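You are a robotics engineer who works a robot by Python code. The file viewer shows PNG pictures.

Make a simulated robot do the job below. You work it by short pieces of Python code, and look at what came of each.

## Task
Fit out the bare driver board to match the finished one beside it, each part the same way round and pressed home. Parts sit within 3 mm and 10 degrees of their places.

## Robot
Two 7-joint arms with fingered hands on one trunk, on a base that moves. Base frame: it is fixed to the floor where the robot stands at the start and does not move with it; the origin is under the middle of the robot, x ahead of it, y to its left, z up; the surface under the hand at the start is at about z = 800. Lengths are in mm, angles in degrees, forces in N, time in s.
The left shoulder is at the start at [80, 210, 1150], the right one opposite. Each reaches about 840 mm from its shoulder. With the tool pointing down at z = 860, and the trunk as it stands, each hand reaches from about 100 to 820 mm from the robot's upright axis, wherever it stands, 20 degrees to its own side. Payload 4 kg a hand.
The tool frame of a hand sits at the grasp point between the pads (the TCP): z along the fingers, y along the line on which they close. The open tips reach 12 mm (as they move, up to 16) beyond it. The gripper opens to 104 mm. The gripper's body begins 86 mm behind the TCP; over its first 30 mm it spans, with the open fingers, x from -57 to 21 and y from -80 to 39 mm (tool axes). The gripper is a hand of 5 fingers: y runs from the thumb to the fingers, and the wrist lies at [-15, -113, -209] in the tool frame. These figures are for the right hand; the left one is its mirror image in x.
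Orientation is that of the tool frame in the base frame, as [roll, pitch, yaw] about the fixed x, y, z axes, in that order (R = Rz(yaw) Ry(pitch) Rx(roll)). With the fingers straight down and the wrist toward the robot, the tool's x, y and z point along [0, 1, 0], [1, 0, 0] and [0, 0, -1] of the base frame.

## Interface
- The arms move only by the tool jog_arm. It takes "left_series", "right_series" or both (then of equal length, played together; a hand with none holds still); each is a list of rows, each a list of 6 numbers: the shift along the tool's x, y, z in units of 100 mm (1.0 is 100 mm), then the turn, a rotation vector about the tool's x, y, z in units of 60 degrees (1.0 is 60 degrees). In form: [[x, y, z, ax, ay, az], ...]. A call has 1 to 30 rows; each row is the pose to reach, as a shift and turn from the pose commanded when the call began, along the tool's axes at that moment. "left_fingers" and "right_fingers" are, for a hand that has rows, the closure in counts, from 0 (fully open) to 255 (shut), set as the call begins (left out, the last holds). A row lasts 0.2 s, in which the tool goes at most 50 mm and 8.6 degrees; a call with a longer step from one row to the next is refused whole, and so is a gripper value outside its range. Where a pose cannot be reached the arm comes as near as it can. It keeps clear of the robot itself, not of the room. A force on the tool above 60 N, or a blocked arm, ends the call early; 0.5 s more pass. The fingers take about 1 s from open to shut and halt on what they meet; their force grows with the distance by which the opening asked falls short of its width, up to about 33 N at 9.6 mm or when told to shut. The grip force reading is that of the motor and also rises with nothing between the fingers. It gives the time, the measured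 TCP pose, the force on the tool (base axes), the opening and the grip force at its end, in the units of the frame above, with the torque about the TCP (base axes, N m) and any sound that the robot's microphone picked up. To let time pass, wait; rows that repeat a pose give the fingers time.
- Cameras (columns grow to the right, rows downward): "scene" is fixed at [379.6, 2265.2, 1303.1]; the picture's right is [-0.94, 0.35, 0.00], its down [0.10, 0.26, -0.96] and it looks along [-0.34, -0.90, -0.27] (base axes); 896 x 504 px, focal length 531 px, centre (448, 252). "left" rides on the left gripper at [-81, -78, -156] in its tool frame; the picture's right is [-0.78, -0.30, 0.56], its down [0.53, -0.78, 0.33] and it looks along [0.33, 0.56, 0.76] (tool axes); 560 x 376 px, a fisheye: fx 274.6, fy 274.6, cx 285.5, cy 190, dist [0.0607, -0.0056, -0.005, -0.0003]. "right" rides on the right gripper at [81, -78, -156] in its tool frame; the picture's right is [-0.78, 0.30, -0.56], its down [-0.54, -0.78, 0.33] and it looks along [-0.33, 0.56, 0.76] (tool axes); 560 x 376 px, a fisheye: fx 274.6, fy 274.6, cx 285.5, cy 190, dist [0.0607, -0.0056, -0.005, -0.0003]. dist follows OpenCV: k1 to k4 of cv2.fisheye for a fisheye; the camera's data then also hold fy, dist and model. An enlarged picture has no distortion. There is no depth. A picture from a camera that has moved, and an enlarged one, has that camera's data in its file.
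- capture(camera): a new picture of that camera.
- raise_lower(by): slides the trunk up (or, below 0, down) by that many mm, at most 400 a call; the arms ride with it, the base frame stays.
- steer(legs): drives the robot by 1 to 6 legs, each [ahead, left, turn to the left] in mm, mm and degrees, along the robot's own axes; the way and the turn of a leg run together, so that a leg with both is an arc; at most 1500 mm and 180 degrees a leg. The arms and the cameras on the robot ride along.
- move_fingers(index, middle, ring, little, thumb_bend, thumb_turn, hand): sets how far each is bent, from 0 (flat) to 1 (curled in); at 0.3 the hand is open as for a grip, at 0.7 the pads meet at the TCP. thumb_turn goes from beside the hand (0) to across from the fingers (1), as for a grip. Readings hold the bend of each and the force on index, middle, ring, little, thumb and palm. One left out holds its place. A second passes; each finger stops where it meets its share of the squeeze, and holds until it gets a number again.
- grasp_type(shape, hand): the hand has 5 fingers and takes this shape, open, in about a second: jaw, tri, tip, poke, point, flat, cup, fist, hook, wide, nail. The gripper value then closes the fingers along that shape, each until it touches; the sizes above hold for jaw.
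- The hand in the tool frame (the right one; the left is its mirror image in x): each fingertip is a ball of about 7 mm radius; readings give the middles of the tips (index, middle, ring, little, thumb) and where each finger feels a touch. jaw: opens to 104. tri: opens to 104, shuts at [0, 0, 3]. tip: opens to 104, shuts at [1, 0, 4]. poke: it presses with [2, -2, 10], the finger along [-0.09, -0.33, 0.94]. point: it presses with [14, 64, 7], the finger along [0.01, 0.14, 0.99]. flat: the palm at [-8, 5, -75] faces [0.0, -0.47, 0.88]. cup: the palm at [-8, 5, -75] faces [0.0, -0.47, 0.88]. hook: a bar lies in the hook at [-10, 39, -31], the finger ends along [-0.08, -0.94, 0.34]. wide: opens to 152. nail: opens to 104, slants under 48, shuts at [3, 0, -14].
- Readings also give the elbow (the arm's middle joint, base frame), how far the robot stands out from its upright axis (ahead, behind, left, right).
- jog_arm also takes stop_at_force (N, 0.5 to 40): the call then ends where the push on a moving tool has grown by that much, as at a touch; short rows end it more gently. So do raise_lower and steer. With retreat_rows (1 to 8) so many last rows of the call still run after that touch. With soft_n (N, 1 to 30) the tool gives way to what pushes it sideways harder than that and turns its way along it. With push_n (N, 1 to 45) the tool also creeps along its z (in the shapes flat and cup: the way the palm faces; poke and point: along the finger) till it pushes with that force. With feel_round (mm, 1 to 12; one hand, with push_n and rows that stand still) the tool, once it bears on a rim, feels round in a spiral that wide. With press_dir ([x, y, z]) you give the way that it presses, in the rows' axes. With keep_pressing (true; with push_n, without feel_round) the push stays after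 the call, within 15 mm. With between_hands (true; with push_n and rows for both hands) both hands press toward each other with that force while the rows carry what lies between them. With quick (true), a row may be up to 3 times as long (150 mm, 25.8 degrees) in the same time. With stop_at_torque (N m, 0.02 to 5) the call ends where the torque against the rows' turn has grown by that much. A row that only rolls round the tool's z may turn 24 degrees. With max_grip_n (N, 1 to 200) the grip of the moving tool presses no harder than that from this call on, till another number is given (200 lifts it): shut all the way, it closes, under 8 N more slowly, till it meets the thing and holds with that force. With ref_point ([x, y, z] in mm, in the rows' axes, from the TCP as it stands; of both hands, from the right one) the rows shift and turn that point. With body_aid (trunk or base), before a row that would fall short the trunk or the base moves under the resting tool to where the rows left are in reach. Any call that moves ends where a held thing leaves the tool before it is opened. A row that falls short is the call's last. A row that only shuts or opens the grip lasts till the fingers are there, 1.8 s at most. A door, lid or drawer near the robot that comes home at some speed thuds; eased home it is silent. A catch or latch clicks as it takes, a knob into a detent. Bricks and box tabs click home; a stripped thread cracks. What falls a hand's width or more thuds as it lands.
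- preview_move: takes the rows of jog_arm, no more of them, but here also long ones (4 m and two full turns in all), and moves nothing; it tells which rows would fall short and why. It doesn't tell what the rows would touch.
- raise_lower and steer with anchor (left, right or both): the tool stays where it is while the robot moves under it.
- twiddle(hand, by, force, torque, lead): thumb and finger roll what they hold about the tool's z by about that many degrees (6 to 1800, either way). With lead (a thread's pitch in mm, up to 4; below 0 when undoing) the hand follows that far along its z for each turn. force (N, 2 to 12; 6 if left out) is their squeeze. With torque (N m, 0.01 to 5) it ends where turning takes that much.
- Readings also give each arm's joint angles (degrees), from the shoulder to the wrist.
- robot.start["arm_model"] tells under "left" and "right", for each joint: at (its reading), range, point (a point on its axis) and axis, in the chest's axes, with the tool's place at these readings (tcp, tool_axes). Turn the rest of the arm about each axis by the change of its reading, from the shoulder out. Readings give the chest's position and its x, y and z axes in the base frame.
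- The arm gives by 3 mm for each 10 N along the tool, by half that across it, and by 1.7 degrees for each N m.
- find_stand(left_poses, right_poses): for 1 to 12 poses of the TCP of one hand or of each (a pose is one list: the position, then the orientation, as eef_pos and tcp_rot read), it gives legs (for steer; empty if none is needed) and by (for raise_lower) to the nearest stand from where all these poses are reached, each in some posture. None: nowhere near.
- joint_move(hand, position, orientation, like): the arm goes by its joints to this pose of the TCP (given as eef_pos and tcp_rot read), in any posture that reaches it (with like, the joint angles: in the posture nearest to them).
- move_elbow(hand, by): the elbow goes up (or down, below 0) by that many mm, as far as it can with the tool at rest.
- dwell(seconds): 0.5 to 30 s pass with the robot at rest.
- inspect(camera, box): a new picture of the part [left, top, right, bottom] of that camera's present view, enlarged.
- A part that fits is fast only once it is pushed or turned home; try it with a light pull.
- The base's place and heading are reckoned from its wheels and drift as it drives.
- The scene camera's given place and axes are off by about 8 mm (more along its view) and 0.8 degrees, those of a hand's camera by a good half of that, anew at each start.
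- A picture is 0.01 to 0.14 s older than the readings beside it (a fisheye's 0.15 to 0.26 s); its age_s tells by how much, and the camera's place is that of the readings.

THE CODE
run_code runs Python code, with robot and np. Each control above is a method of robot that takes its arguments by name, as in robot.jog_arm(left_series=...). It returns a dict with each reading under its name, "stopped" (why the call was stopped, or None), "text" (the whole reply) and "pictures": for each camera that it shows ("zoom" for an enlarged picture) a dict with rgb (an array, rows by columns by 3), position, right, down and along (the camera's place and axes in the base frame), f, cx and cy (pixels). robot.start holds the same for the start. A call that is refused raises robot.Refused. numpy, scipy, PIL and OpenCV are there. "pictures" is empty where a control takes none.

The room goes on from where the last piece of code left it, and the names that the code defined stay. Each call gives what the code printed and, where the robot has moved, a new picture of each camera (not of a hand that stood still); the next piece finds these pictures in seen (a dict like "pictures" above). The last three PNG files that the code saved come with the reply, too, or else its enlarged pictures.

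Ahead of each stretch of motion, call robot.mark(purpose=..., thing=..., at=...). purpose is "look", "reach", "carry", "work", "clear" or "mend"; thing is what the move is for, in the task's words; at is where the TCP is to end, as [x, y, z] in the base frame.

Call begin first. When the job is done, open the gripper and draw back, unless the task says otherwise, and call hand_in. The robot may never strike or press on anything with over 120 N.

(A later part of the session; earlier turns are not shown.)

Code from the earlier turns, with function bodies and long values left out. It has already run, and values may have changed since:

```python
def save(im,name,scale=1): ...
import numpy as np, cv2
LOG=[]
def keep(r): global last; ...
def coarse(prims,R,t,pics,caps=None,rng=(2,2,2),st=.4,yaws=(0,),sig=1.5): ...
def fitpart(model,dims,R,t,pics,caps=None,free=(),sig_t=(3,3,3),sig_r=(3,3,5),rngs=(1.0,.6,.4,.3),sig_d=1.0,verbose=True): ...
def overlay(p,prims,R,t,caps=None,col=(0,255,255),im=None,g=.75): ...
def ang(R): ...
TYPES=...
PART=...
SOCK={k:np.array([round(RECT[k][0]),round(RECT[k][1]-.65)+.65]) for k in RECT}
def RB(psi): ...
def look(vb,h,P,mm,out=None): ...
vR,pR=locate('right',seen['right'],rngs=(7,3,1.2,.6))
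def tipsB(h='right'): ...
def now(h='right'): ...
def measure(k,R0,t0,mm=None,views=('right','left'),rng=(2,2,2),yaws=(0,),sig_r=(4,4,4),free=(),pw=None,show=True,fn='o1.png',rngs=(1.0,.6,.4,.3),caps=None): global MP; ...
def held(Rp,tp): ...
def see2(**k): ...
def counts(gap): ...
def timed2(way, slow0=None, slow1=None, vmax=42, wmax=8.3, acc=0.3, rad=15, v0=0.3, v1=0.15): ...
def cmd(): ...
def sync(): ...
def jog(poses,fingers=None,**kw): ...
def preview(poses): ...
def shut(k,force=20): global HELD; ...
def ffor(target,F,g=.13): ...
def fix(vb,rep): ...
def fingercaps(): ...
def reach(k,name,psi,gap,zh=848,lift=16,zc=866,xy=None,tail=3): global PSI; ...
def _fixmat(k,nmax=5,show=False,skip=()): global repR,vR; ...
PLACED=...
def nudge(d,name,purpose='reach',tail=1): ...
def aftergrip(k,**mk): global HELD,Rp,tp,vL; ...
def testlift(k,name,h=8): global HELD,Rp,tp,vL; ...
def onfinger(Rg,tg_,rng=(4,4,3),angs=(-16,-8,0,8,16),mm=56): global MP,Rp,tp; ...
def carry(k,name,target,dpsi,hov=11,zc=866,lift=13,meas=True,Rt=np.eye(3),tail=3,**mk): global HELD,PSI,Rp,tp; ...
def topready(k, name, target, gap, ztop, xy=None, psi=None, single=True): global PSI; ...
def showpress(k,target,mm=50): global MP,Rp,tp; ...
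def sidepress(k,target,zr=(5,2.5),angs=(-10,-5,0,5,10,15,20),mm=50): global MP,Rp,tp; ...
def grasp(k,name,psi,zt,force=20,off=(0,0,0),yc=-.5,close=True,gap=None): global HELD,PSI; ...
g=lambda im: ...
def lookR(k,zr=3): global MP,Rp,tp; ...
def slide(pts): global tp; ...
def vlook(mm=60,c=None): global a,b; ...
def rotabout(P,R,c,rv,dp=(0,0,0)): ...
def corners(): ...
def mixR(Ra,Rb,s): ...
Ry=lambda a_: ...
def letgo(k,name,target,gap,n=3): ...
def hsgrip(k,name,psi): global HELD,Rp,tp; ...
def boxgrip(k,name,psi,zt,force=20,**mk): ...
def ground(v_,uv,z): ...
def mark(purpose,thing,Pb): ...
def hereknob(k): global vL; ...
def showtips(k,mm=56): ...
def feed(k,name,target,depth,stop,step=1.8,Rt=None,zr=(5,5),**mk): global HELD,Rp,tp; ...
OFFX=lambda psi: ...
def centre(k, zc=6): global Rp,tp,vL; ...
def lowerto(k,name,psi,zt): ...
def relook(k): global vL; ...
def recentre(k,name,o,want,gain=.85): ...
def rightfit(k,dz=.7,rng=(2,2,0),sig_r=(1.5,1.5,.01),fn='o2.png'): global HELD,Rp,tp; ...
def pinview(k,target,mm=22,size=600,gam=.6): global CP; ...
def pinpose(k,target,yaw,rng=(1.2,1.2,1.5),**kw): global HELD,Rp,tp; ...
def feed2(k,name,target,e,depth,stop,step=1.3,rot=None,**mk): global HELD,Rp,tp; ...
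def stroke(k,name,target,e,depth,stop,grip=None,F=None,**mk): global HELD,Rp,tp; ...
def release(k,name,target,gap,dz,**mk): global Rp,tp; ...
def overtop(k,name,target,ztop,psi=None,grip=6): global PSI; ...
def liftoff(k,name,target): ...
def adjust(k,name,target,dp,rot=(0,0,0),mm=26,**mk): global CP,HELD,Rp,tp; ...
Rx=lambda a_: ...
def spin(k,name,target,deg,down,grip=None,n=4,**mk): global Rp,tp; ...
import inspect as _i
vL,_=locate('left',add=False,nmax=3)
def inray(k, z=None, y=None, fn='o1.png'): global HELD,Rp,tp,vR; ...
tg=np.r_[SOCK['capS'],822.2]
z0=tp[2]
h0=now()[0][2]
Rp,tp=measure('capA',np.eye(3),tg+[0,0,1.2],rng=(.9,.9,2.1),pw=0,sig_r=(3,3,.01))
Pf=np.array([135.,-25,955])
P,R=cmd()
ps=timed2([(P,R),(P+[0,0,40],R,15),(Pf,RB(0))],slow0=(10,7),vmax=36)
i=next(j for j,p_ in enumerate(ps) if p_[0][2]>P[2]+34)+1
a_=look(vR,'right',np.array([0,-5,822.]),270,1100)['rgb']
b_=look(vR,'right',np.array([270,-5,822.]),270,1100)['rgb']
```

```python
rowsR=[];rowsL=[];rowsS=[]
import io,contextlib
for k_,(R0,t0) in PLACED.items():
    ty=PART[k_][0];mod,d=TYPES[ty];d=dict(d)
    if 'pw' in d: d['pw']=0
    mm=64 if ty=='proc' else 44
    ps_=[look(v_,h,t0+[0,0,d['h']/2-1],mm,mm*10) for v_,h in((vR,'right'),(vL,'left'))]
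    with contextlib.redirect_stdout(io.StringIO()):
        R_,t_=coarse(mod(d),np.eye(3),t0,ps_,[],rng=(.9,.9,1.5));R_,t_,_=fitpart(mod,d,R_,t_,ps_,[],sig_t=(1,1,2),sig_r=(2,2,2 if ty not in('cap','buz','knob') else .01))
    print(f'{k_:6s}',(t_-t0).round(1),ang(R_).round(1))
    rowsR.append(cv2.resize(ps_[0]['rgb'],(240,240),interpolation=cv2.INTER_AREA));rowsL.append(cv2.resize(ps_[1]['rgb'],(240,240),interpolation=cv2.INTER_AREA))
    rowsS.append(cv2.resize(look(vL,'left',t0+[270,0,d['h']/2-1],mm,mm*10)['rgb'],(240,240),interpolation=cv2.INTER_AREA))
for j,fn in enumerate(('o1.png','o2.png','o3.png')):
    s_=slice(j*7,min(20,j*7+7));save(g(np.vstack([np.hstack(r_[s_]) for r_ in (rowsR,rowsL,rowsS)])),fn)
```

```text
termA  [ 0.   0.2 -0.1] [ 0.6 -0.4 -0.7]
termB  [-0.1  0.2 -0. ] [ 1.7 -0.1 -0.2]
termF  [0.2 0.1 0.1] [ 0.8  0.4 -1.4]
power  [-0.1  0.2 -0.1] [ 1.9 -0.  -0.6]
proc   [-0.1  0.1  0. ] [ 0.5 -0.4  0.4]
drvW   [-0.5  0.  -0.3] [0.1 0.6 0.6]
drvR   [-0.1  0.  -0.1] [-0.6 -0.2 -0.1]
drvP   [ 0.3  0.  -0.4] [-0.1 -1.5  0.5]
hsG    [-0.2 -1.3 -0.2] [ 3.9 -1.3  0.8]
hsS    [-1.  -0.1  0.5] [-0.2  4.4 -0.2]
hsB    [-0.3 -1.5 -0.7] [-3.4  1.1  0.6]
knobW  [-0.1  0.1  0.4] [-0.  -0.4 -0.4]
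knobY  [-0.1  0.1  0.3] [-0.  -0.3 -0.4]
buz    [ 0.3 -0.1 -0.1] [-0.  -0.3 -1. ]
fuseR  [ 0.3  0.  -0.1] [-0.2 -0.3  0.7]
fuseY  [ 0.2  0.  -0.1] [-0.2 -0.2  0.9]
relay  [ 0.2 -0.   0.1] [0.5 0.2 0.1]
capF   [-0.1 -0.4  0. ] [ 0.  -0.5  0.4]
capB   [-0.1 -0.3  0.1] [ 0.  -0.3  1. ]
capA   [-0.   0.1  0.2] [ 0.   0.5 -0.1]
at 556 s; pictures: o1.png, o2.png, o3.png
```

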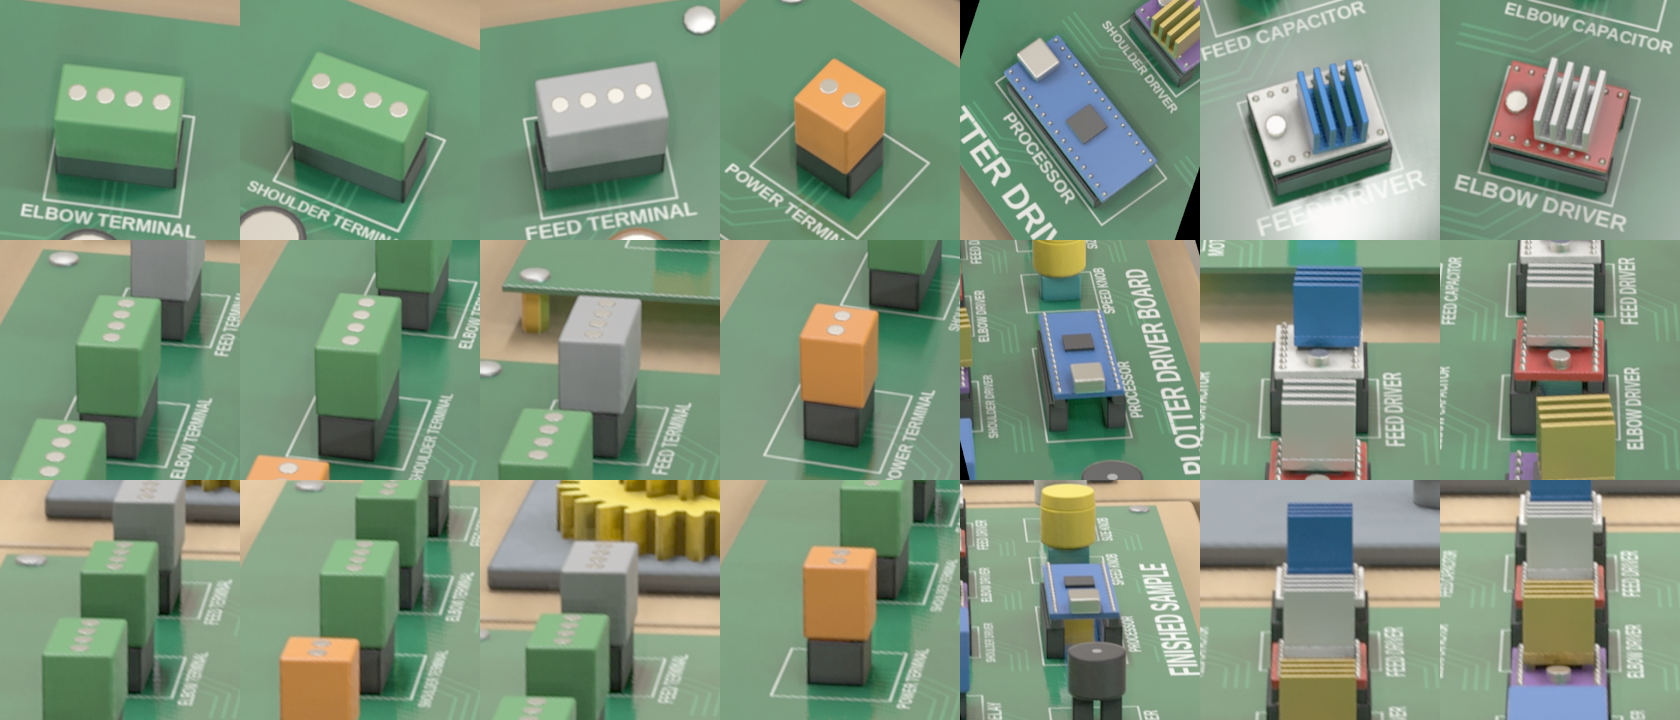

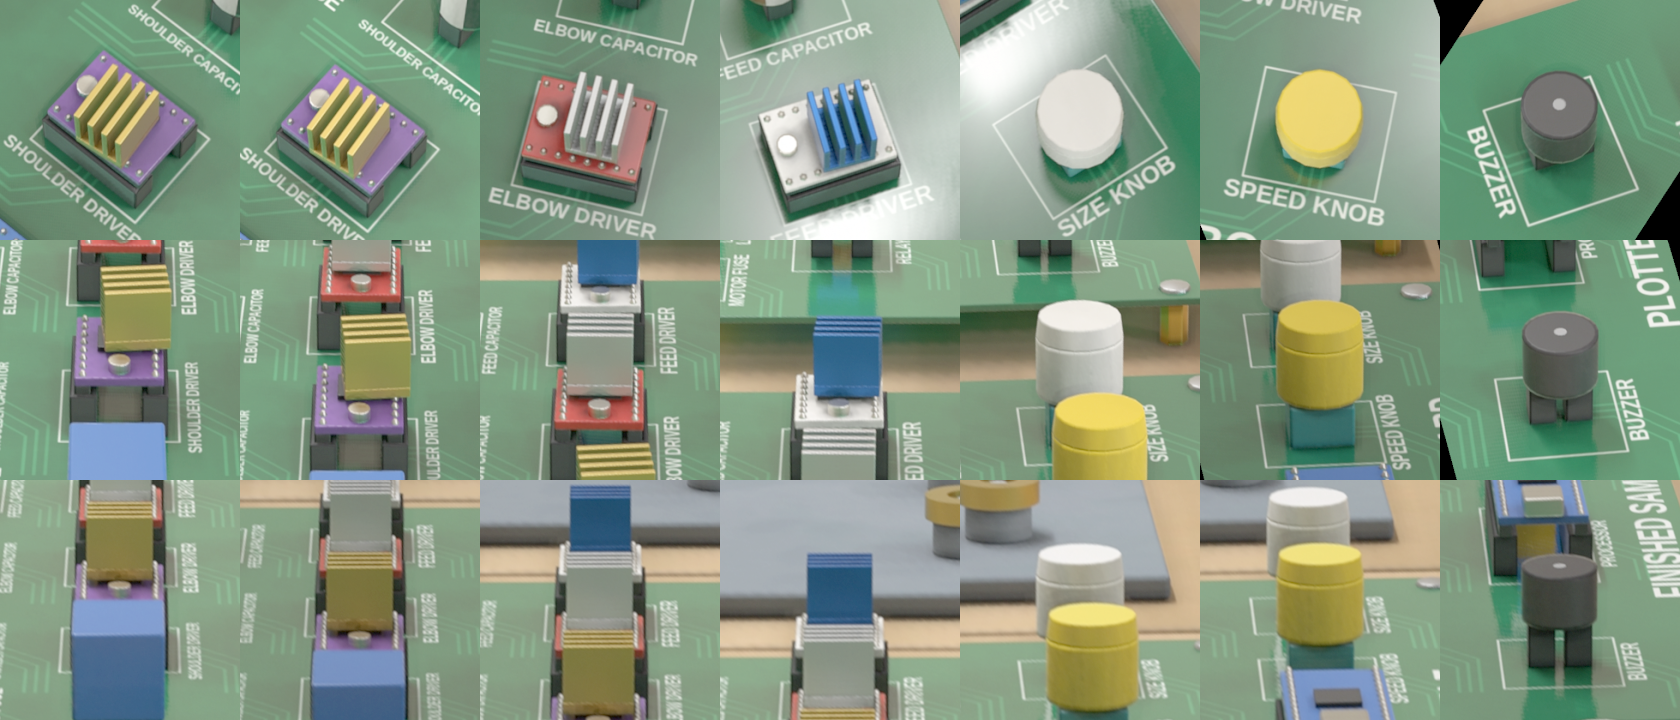

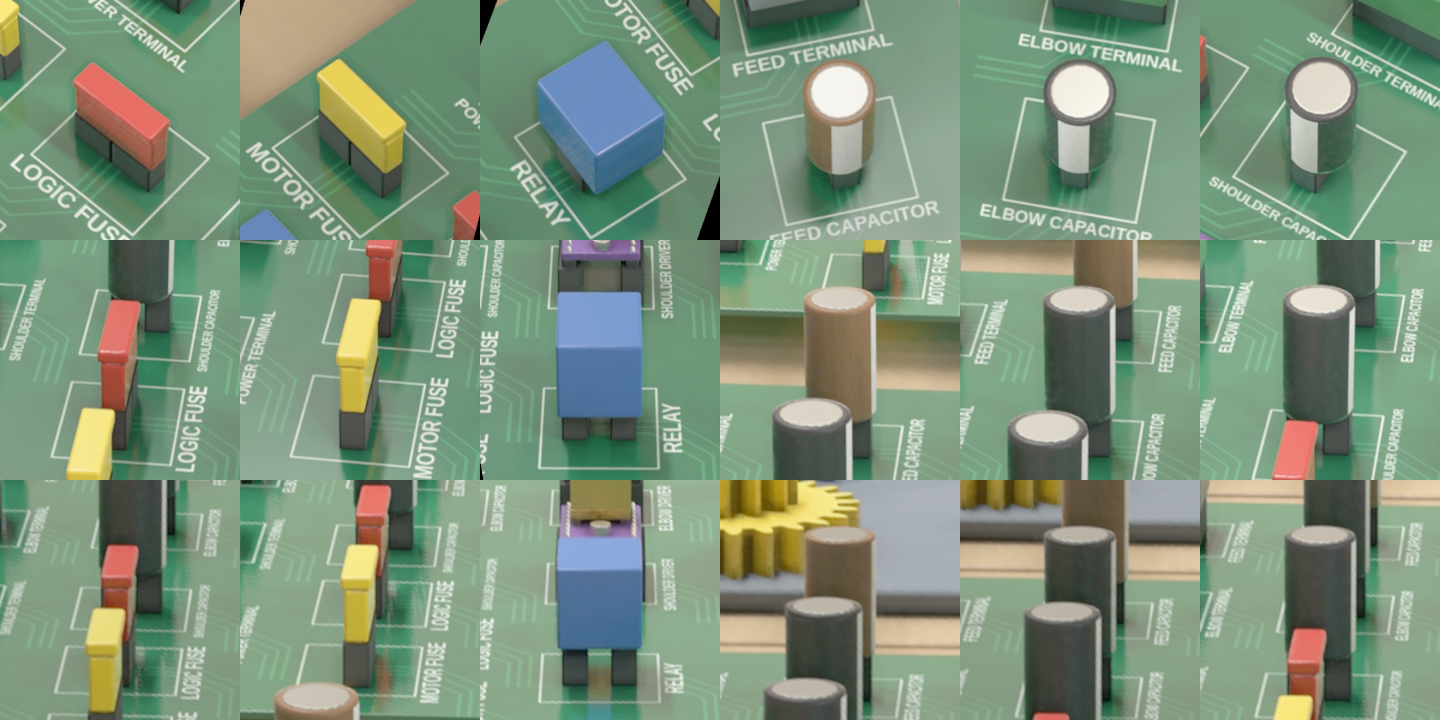

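```python
print(PART['hsG'],TYPES[PART['hsG'][0]][1]);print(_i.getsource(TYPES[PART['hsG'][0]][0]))
ims=[];HS={}
for k_ in ('hsG','hsS','hsB'):
    R0,t0=PLACED[k_];mod,d=TYPES[PART[k_][0]]
    ps_=[look(v_,h,t0+[0,0,3],32,500) for v_,h in((vR,'right'),(vL,'left'))]
    R_,t_=coarse(mod(d),np.eye(3),t0+[0,-1.5,0],ps_,[],rng=(1.8,2.7,.3),yaws=(0,-4,4,8,-8));R_,t_,_=fitpart(mod,d,R_,t_,ps_,[],sig_t=(2,2,.3),sig_r=(.7,.7,4))
    print(k_,(t_-t0).round(2),ang(R_).round(1));HS[k_]=(R_,t_)
    ims.append(np.vstack([overlay(p_,mod(d),R_,t_,[]) for p_ in ps_]))
save(np.hstack(ims),'o1.png')
for r_ in LOG:
    t_=r_.get('time') if isinstance(r_,dict) else None
    if t_ and 255<t_<306: print(t_,np.round(r_['right_eef_pos'],1),r_['right_tcp_rot'],r_['right_force'],r_['right_gripper_width'],r_['right_gripper_force'],'SNAP' if 'snap' in r_['text'] else '')
```

```text
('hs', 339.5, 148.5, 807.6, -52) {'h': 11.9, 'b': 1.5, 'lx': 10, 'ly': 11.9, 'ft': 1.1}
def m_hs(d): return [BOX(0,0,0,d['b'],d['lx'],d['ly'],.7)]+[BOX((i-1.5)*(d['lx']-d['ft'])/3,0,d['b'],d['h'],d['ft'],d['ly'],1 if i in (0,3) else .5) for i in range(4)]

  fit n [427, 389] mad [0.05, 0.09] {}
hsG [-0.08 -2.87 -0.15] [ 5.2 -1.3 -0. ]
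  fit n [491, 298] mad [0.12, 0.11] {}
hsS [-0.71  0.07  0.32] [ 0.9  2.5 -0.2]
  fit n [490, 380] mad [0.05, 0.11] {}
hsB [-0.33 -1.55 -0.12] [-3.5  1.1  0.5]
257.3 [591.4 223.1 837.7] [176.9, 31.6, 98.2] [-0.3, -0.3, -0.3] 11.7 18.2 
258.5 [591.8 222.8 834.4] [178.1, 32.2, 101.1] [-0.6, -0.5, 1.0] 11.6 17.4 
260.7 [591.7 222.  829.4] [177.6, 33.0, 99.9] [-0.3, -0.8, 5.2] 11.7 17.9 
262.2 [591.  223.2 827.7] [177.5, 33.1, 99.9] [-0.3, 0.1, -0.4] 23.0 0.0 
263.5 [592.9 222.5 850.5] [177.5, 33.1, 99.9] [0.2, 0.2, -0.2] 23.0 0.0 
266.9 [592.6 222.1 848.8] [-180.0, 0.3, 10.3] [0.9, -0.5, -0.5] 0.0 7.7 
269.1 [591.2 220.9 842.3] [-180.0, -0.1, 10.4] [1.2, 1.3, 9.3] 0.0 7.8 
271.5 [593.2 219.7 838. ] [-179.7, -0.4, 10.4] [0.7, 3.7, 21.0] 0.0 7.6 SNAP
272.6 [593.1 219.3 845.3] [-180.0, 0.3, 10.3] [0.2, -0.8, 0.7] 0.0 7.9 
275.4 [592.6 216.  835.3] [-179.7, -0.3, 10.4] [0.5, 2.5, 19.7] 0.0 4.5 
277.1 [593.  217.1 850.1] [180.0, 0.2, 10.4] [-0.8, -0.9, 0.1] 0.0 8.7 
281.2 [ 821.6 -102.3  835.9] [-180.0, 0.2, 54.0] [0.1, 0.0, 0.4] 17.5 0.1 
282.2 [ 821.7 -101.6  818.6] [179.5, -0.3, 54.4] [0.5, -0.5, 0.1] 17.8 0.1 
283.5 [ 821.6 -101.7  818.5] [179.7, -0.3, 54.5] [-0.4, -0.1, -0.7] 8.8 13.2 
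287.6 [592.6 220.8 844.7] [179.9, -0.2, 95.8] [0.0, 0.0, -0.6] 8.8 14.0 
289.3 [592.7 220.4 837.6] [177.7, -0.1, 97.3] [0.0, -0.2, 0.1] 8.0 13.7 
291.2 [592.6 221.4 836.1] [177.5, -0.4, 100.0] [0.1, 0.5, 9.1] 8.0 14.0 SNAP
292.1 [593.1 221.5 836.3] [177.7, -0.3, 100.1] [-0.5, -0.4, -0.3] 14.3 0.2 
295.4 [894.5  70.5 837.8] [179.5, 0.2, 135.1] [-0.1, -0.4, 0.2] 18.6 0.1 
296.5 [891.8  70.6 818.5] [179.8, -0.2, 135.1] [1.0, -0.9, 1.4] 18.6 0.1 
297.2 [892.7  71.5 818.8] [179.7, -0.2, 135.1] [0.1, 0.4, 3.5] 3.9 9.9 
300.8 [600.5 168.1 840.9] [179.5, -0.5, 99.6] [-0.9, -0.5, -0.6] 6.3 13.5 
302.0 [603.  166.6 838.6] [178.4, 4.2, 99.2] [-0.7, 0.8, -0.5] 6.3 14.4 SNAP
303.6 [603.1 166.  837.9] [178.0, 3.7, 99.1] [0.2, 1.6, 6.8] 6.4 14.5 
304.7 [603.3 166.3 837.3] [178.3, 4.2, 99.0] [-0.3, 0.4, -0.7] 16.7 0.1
at 556 s; pictures: o1.png
```

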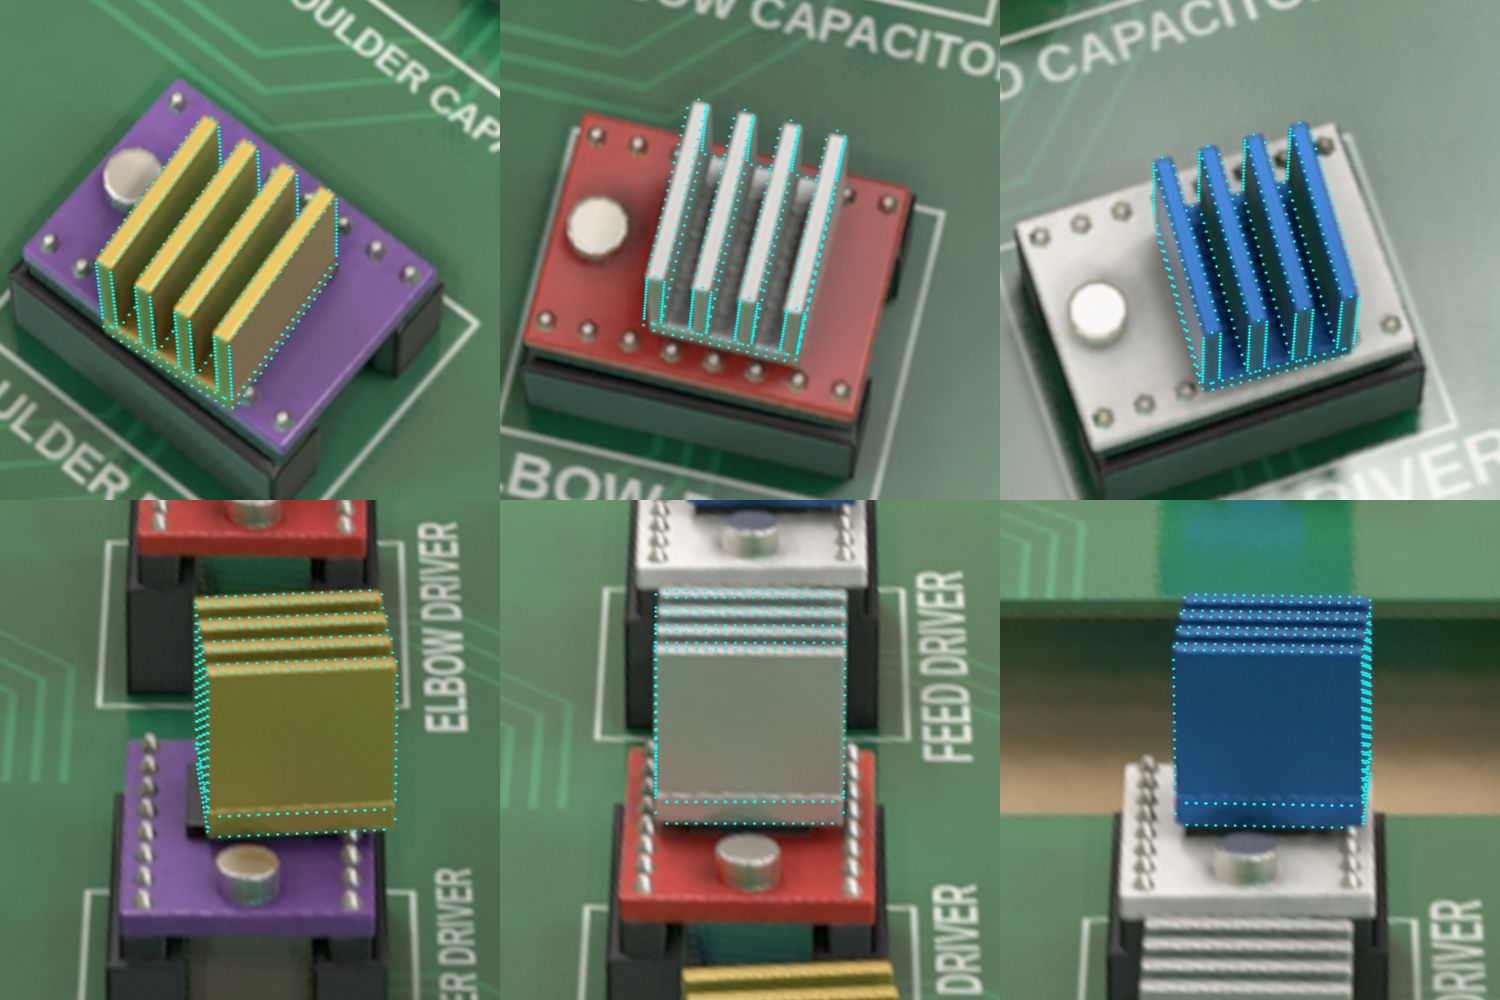

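```python
MEND=True
def sinkfit(k,R0,t0,rng=(1.2,1.2,.6),sz=.3,fn='o1.png',yaws=(0,-4,4),sr=(1,1,4)):
    global Rp,tp
    mod,d=TYPES[PART[k][0]];cp=fingercaps();ps_=[look(v_,h,t0+[0,0,5],40,500) for v_,h in((vR,'right'),(vL,'left'))]
    R_,t_=coarse(mod(d),R0,t0,ps_,cp,rng=rng,yaws=yaws);Rp,tp,_=fitpart(mod,d,R_,t_,ps_,cp,sig_t=(2,2,sz),sig_r=sr)
    P,R=now();print(k,'error',(tp-PLACED[k][1]).round(2),ang(Rp).round(1),'in tool',((tp-P)@R).round(2),'tips',tipsB()[[0,4]].round(1).tolist())
    save(np.hstack([overlay(p_,mod(d),Rp,tp,cp) for p_ in ps_]),fn)
    save(g(look(vL,'left',PLACED[k][1]+[0,8,8],84,840)['rgb']),'o2.png')
k='hsB';sync();P,R=cmd();Rg=RB(-2);Ph=np.r_[HS[k][1][:2],855]-Rg@[.7,-.6,0]
ps=timed2([(P,R),(Ph+[0,0,35],Rg,25),(Ph,Rg)],vmax=30,slow1=(4,3));ps+=[ps[-1]]*3
if preview(ps):
    mark('reach','blue heat sink',Ph);jog(ps,counts(17.5));PSI=-2
    see2(left=True);sync();sinkfit(k,*HS[k])
```

```text
t 558.7 uvz [ 84.1 -17.4 854.9] psi -2.1 lean [-0.3  0.2] F [-0.3  0.5 -0.2] w 17.1 grip 0.0 elbow [ 243. -334.  893.]
  fit n [260, 369] mad [0.07, 0.12] {}
hsB error [-0.67 -1.54 -0.12] [-3.1  2.7 -0.2] in tool [-1.31 -1.4  28.23] tips [[84.3, -3.6, 851.5], [83.9, -34.6, 852.4]]
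at 559 s; pictures: scene, right, o1.png, o2.png
```

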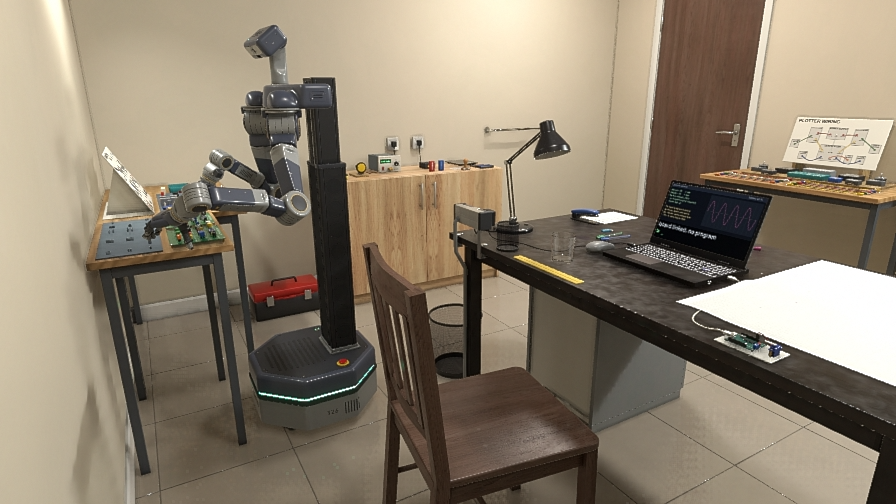

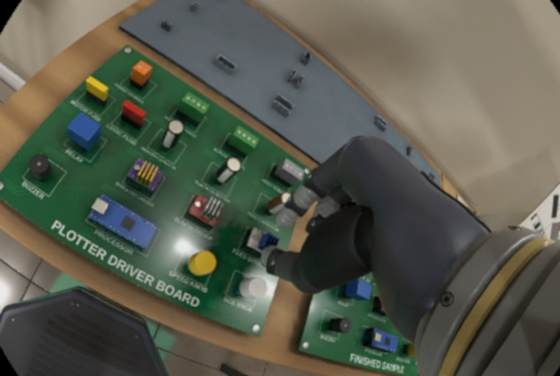

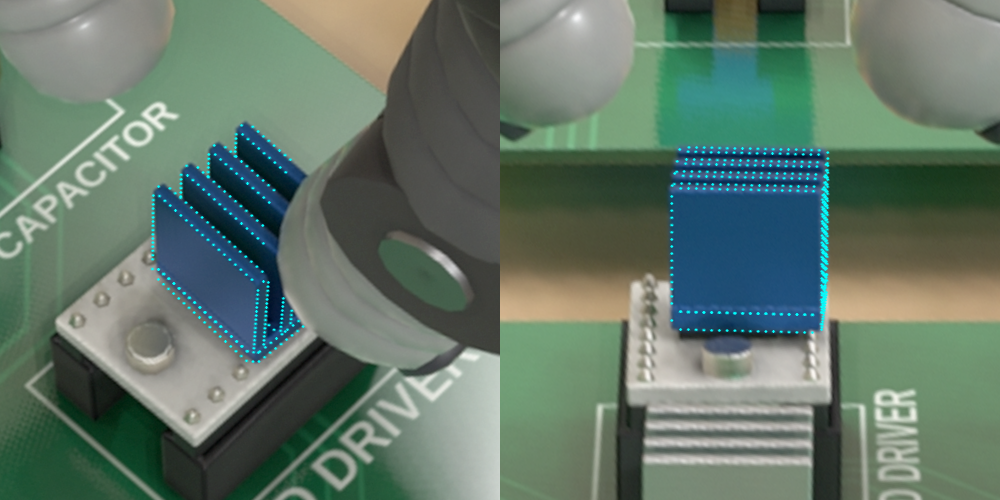

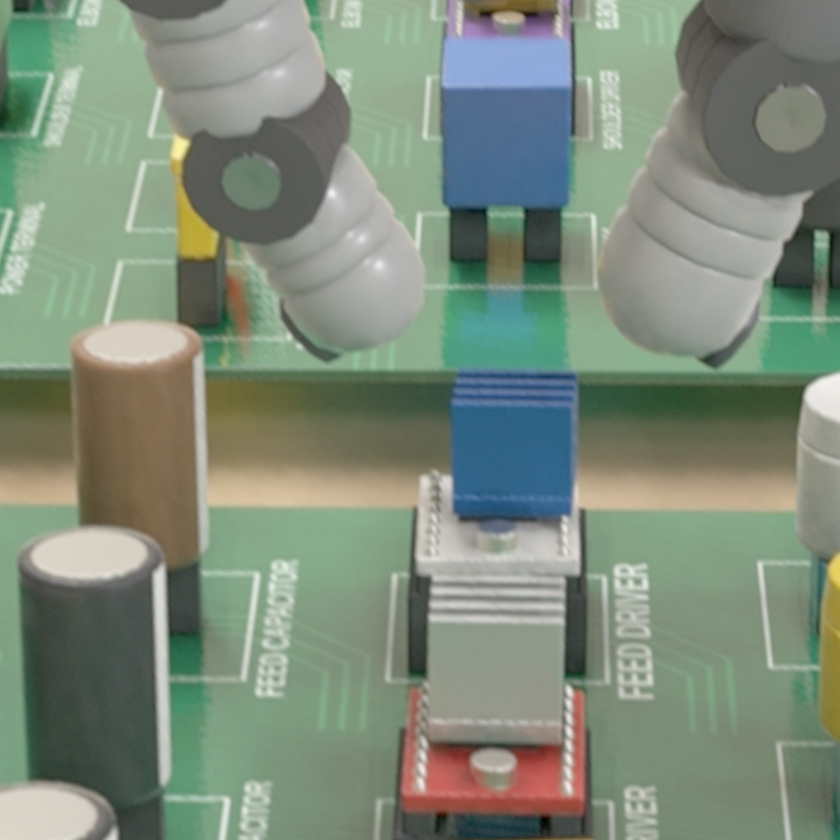

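```python
P,R=cmd();Pt=P+R@np.array([-1.8,-.4,0]);Pt[2]=841.2;mark('reach','blue heat sink',Pt)
ps=timed2([(P,R),(np.r_[Pt[:2],P[2]-4],R,2),(Pt,R)],vmax=6,acc=.45,v0=.5,v1=.25);jog(ps+[ps[-1]]*2);print(last['right_finger forces'])
see2(left=True);sync();sinkfit(k,*HS[k])
```

```text
t 560.1 uvz [ 87.8 -18.9 842.6] psi -1.6 lean [-0.2  0.1] F [0.  0.1 0.4] w 17.7 grip 0.0 elbow [ 252. -342.  894.]
[0.1, 0.0, 0.0, 0.0, 0.0, 0.0]
  fit n [321, 378] mad [0.06, 0.1] {}
hsB error [-0.71 -1.52 -0.11] [-2.7  2.8 -0.3] in tool [ 1.64 -0.87 15.55] tips [[87.2, -4.2, 838.9], [86.8, -35.2, 839.7]]
at 560 s; pictures: scene, right, o1.png, o2.png
```

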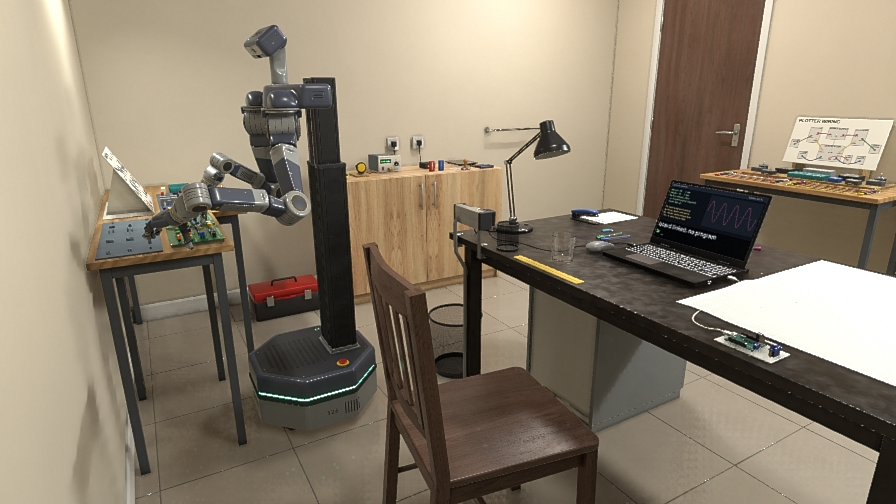

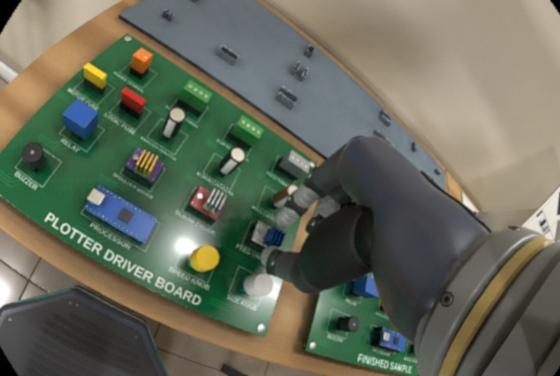

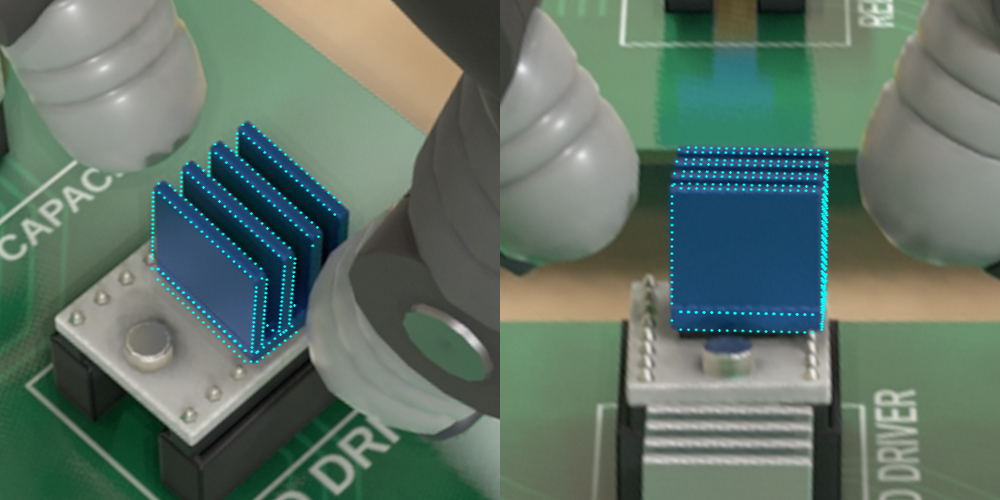

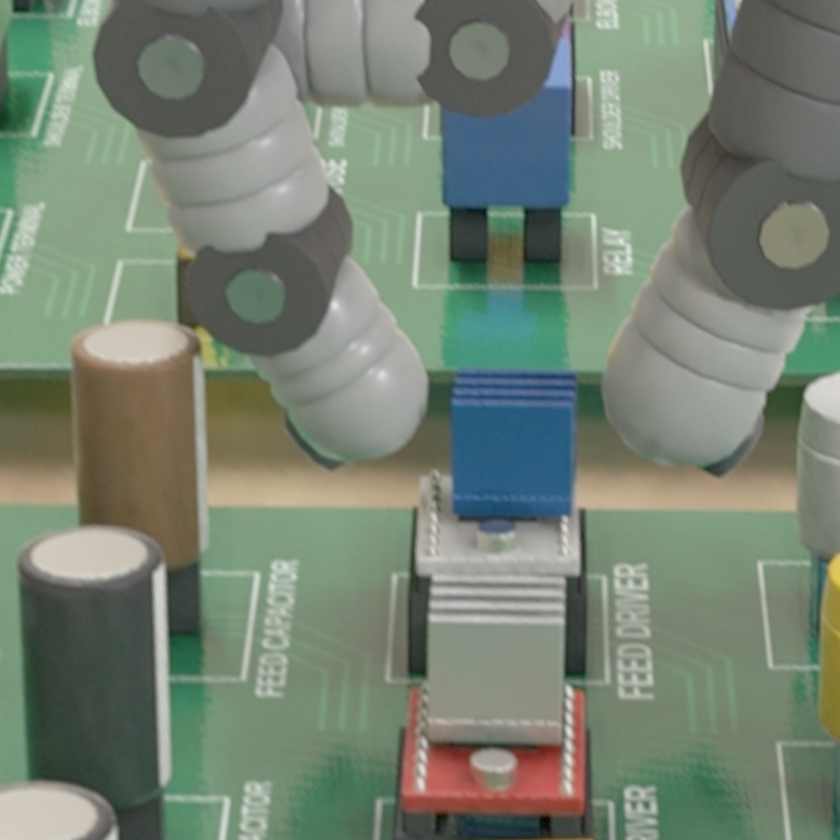

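```python
P,R=cmd();Pt=P+R@np.array([.4,0,2.6]);mark('reach','blue heat sink',Pt)
jog([((P+Pt)/2,R),(Pt,R),(Pt,R)]);jog([(Pt,R)],255,max_grip_n=10);print(last['right_finger forces'],last.get('right_touch'))
see2(left=True);sync();sinkfit(k,Rp,tp,rng=(1.5,1.5,.9),sz=1,sr=(2,2,4))
```

```text
t 560.8 uvz [ 86.7 -20.2 839. ] psi -1.6 lean [-0.2  0.1] F [ 0.3 -0.3 -0.3] w 17.7 grip 0.1 elbow [ 259. -342.  895.]
t 561.7 uvz [ 86.6 -20.4 839.1] psi -1.6 lean [-0.2  0.1] F [-0.2 -0.4 -0.2] w 10.0 grip 10.2 elbow [ 259. -342.  895.]
[7.8, 0.0, 0.0, 0.0, 7.9, 0.0] [[1.4, 5.8, 4.0], None, None, None, [0.1, -6.5, 3.1]]
  fit n [214, 245] mad [0.07, 0.07] {}
hsB error [-1.43 -2.37  0.22] [-0.5  6.2  0.7] in tool [ 1.46 -1.1  12.54] tips [[85.7, -9.4, 836.4], [85.8, -32.9, 838.2]]
at 562 s; pictures: scene, right, o1.png, o2.png
```

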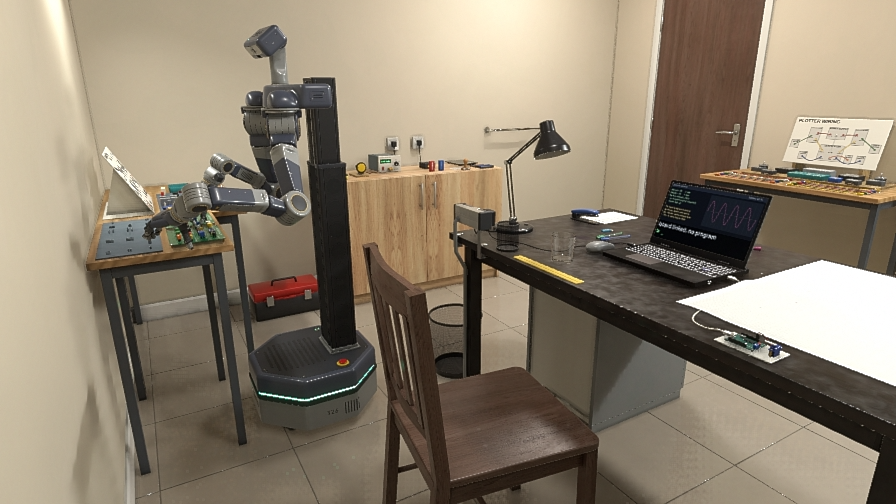

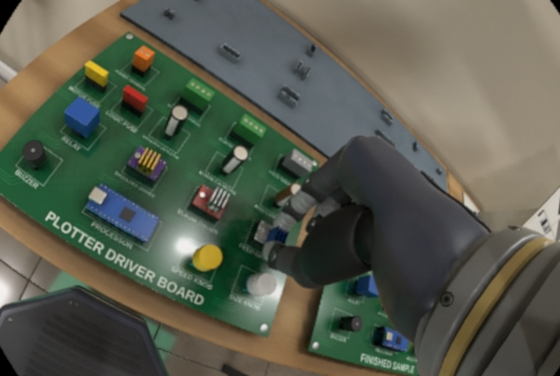

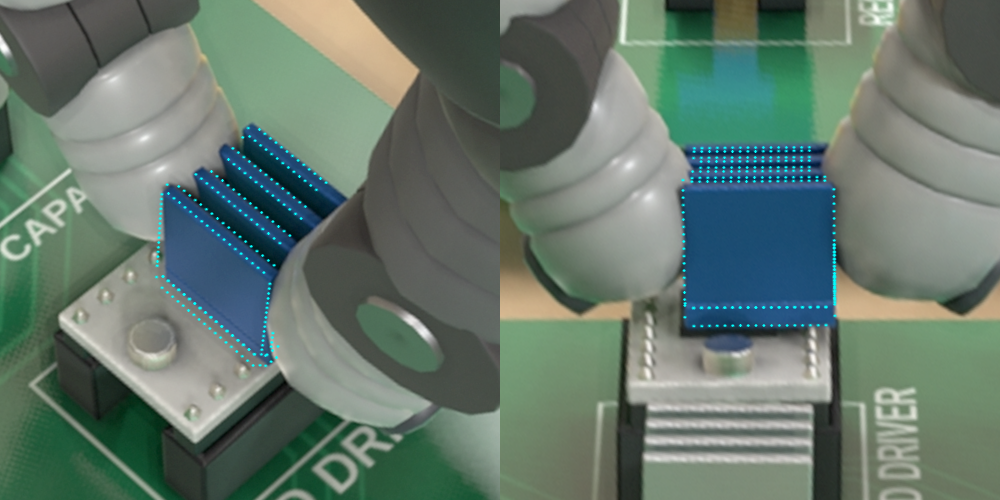

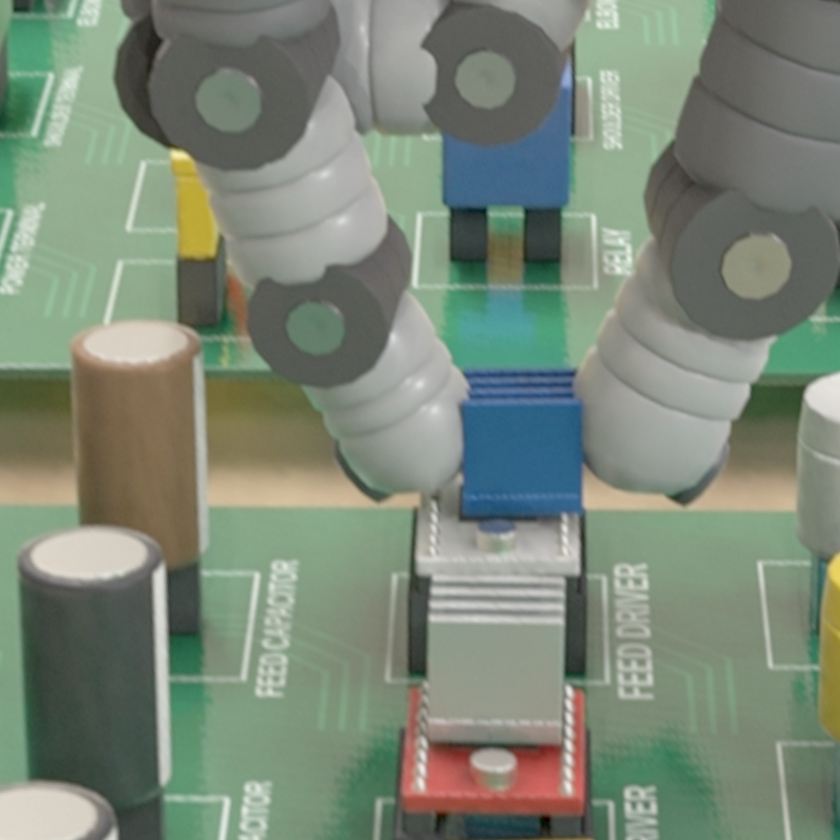

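```python
P,R=cmd();Pt=P+[0.1,2.35,2.2];mark('carry','blue heat sink',Pt)
jog([(P+[0,.5,1.8],R),(Pt,R),(Pt,R),(Pt,R),(Pt,R)])
see2(left=True);sync();sinkfit(k,np.eye(3),PLACED[k][1]+[0,0,2.2],rng=(1.5,1.5,1.5),sz=1.5,sr=(.8,.8,4))
```

```text
t 562.9 uvz [ 85.  -16.8 843.1] psi -1.6 lean [-0.2  0.1] F [-0.5 -0.4  1. ] w 9.7 grip 9.9 elbow [ 255. -338.  894.]
  fit n [190, 253] mad [0.06, 0.09] {}
hsB error [-1.53  0.1   3.13] [1.2 1.5 0.3] in tool [ 0.54 -0.97 11.93] tips [[84.6, -7.0, 838.7], [84.4, -29.5, 838.9]]
at 563 s; pictures: scene, o1.png, o2.png
```

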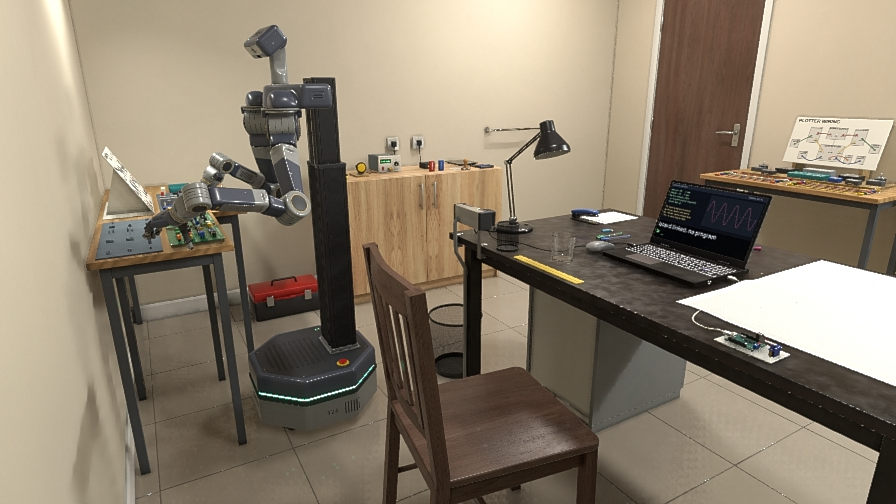

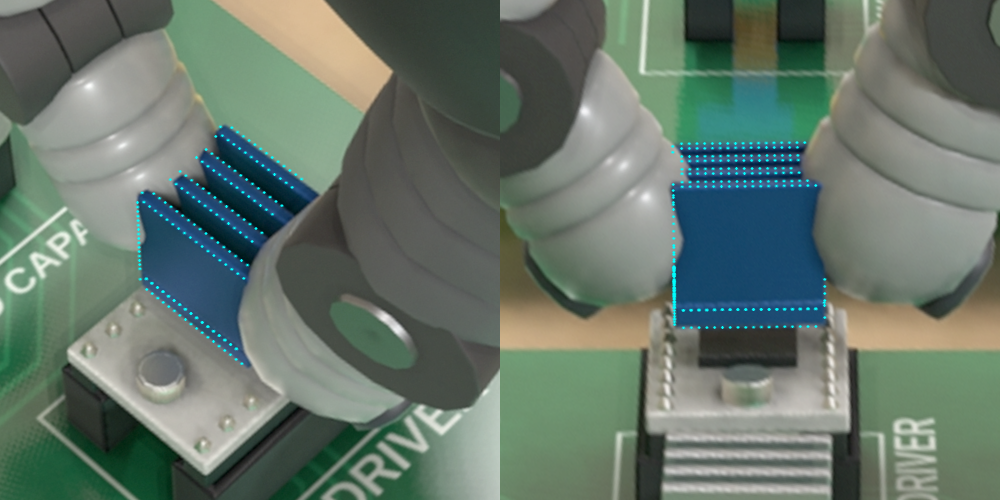

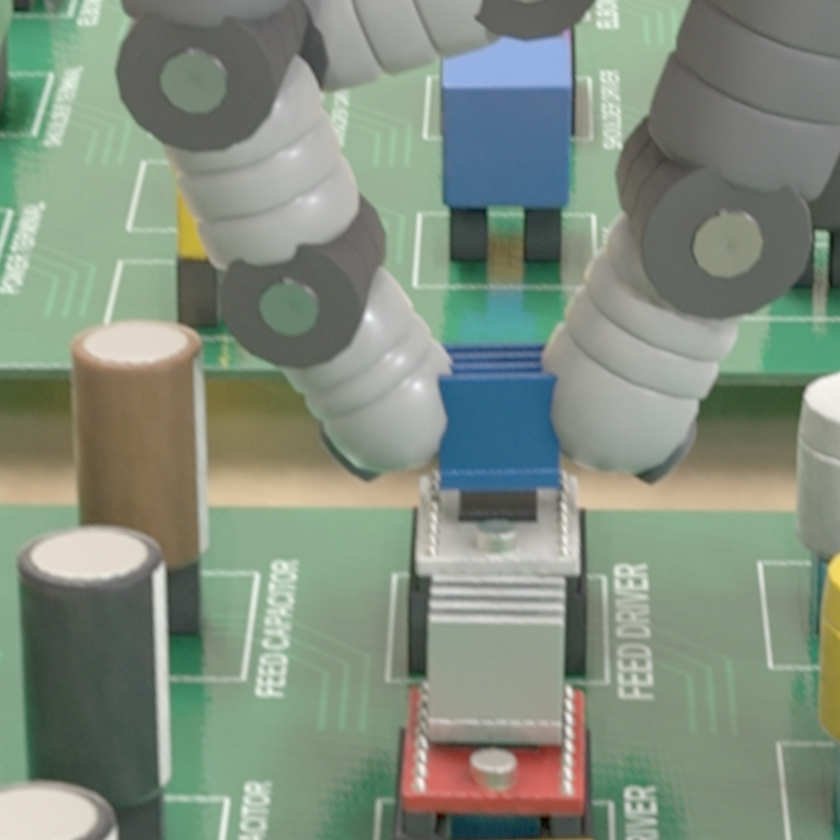

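```python
P,R=cmd();e=np.array([1.25,-.35,0]);ff=np.r_[ffor(PLACED[k][1],5,.11),0];mark('work','blue heat sink',P+e-[0,0,3.1])
ps=[(P+e-[0,0,.6],R),(P+e-[0,0,1.6],R),(P+e-[0,0,2.6],R),(P+e-[0,0,3.6]+ff*.2,R),(P+e-[0,0,4.6]+ff*.6,R),(P+e-[0,0,5.6]+ff,R)];ps+=[ps[-1]]*2
jog(ps,stop_at_force=9);print(last.get('right_mean force'))
see2(left=True);sinkfit(k,np.eye(3),PLACED[k][1],rng=(1.5,1.5,.6),sz=.5,sr=(.8,.8,4))
```

```text
t 564.7 uvz [ 86.7 -18.4 839.9] psi -1.6 lean [-0.3  0.3] F [-1.2  1.   2.6] w 9.8 grip 10.2 elbow [ 256. -341.  900.]
   !! ['heard: snap']
[-0.36, 1.06, 2.22]
  fit n [199, 218] mad [0.04, 0.11] {}
hsB error [-0.18  0.12 -0.12] [0.6 1.5 0.7] in tool [ 0.86 -1.06 11.44] tips [[86.3, -6.9, 835.0], [86.1, -29.4, 835.2]]
at 565 s; pictures: scene, right, o1.png, o2.png
```

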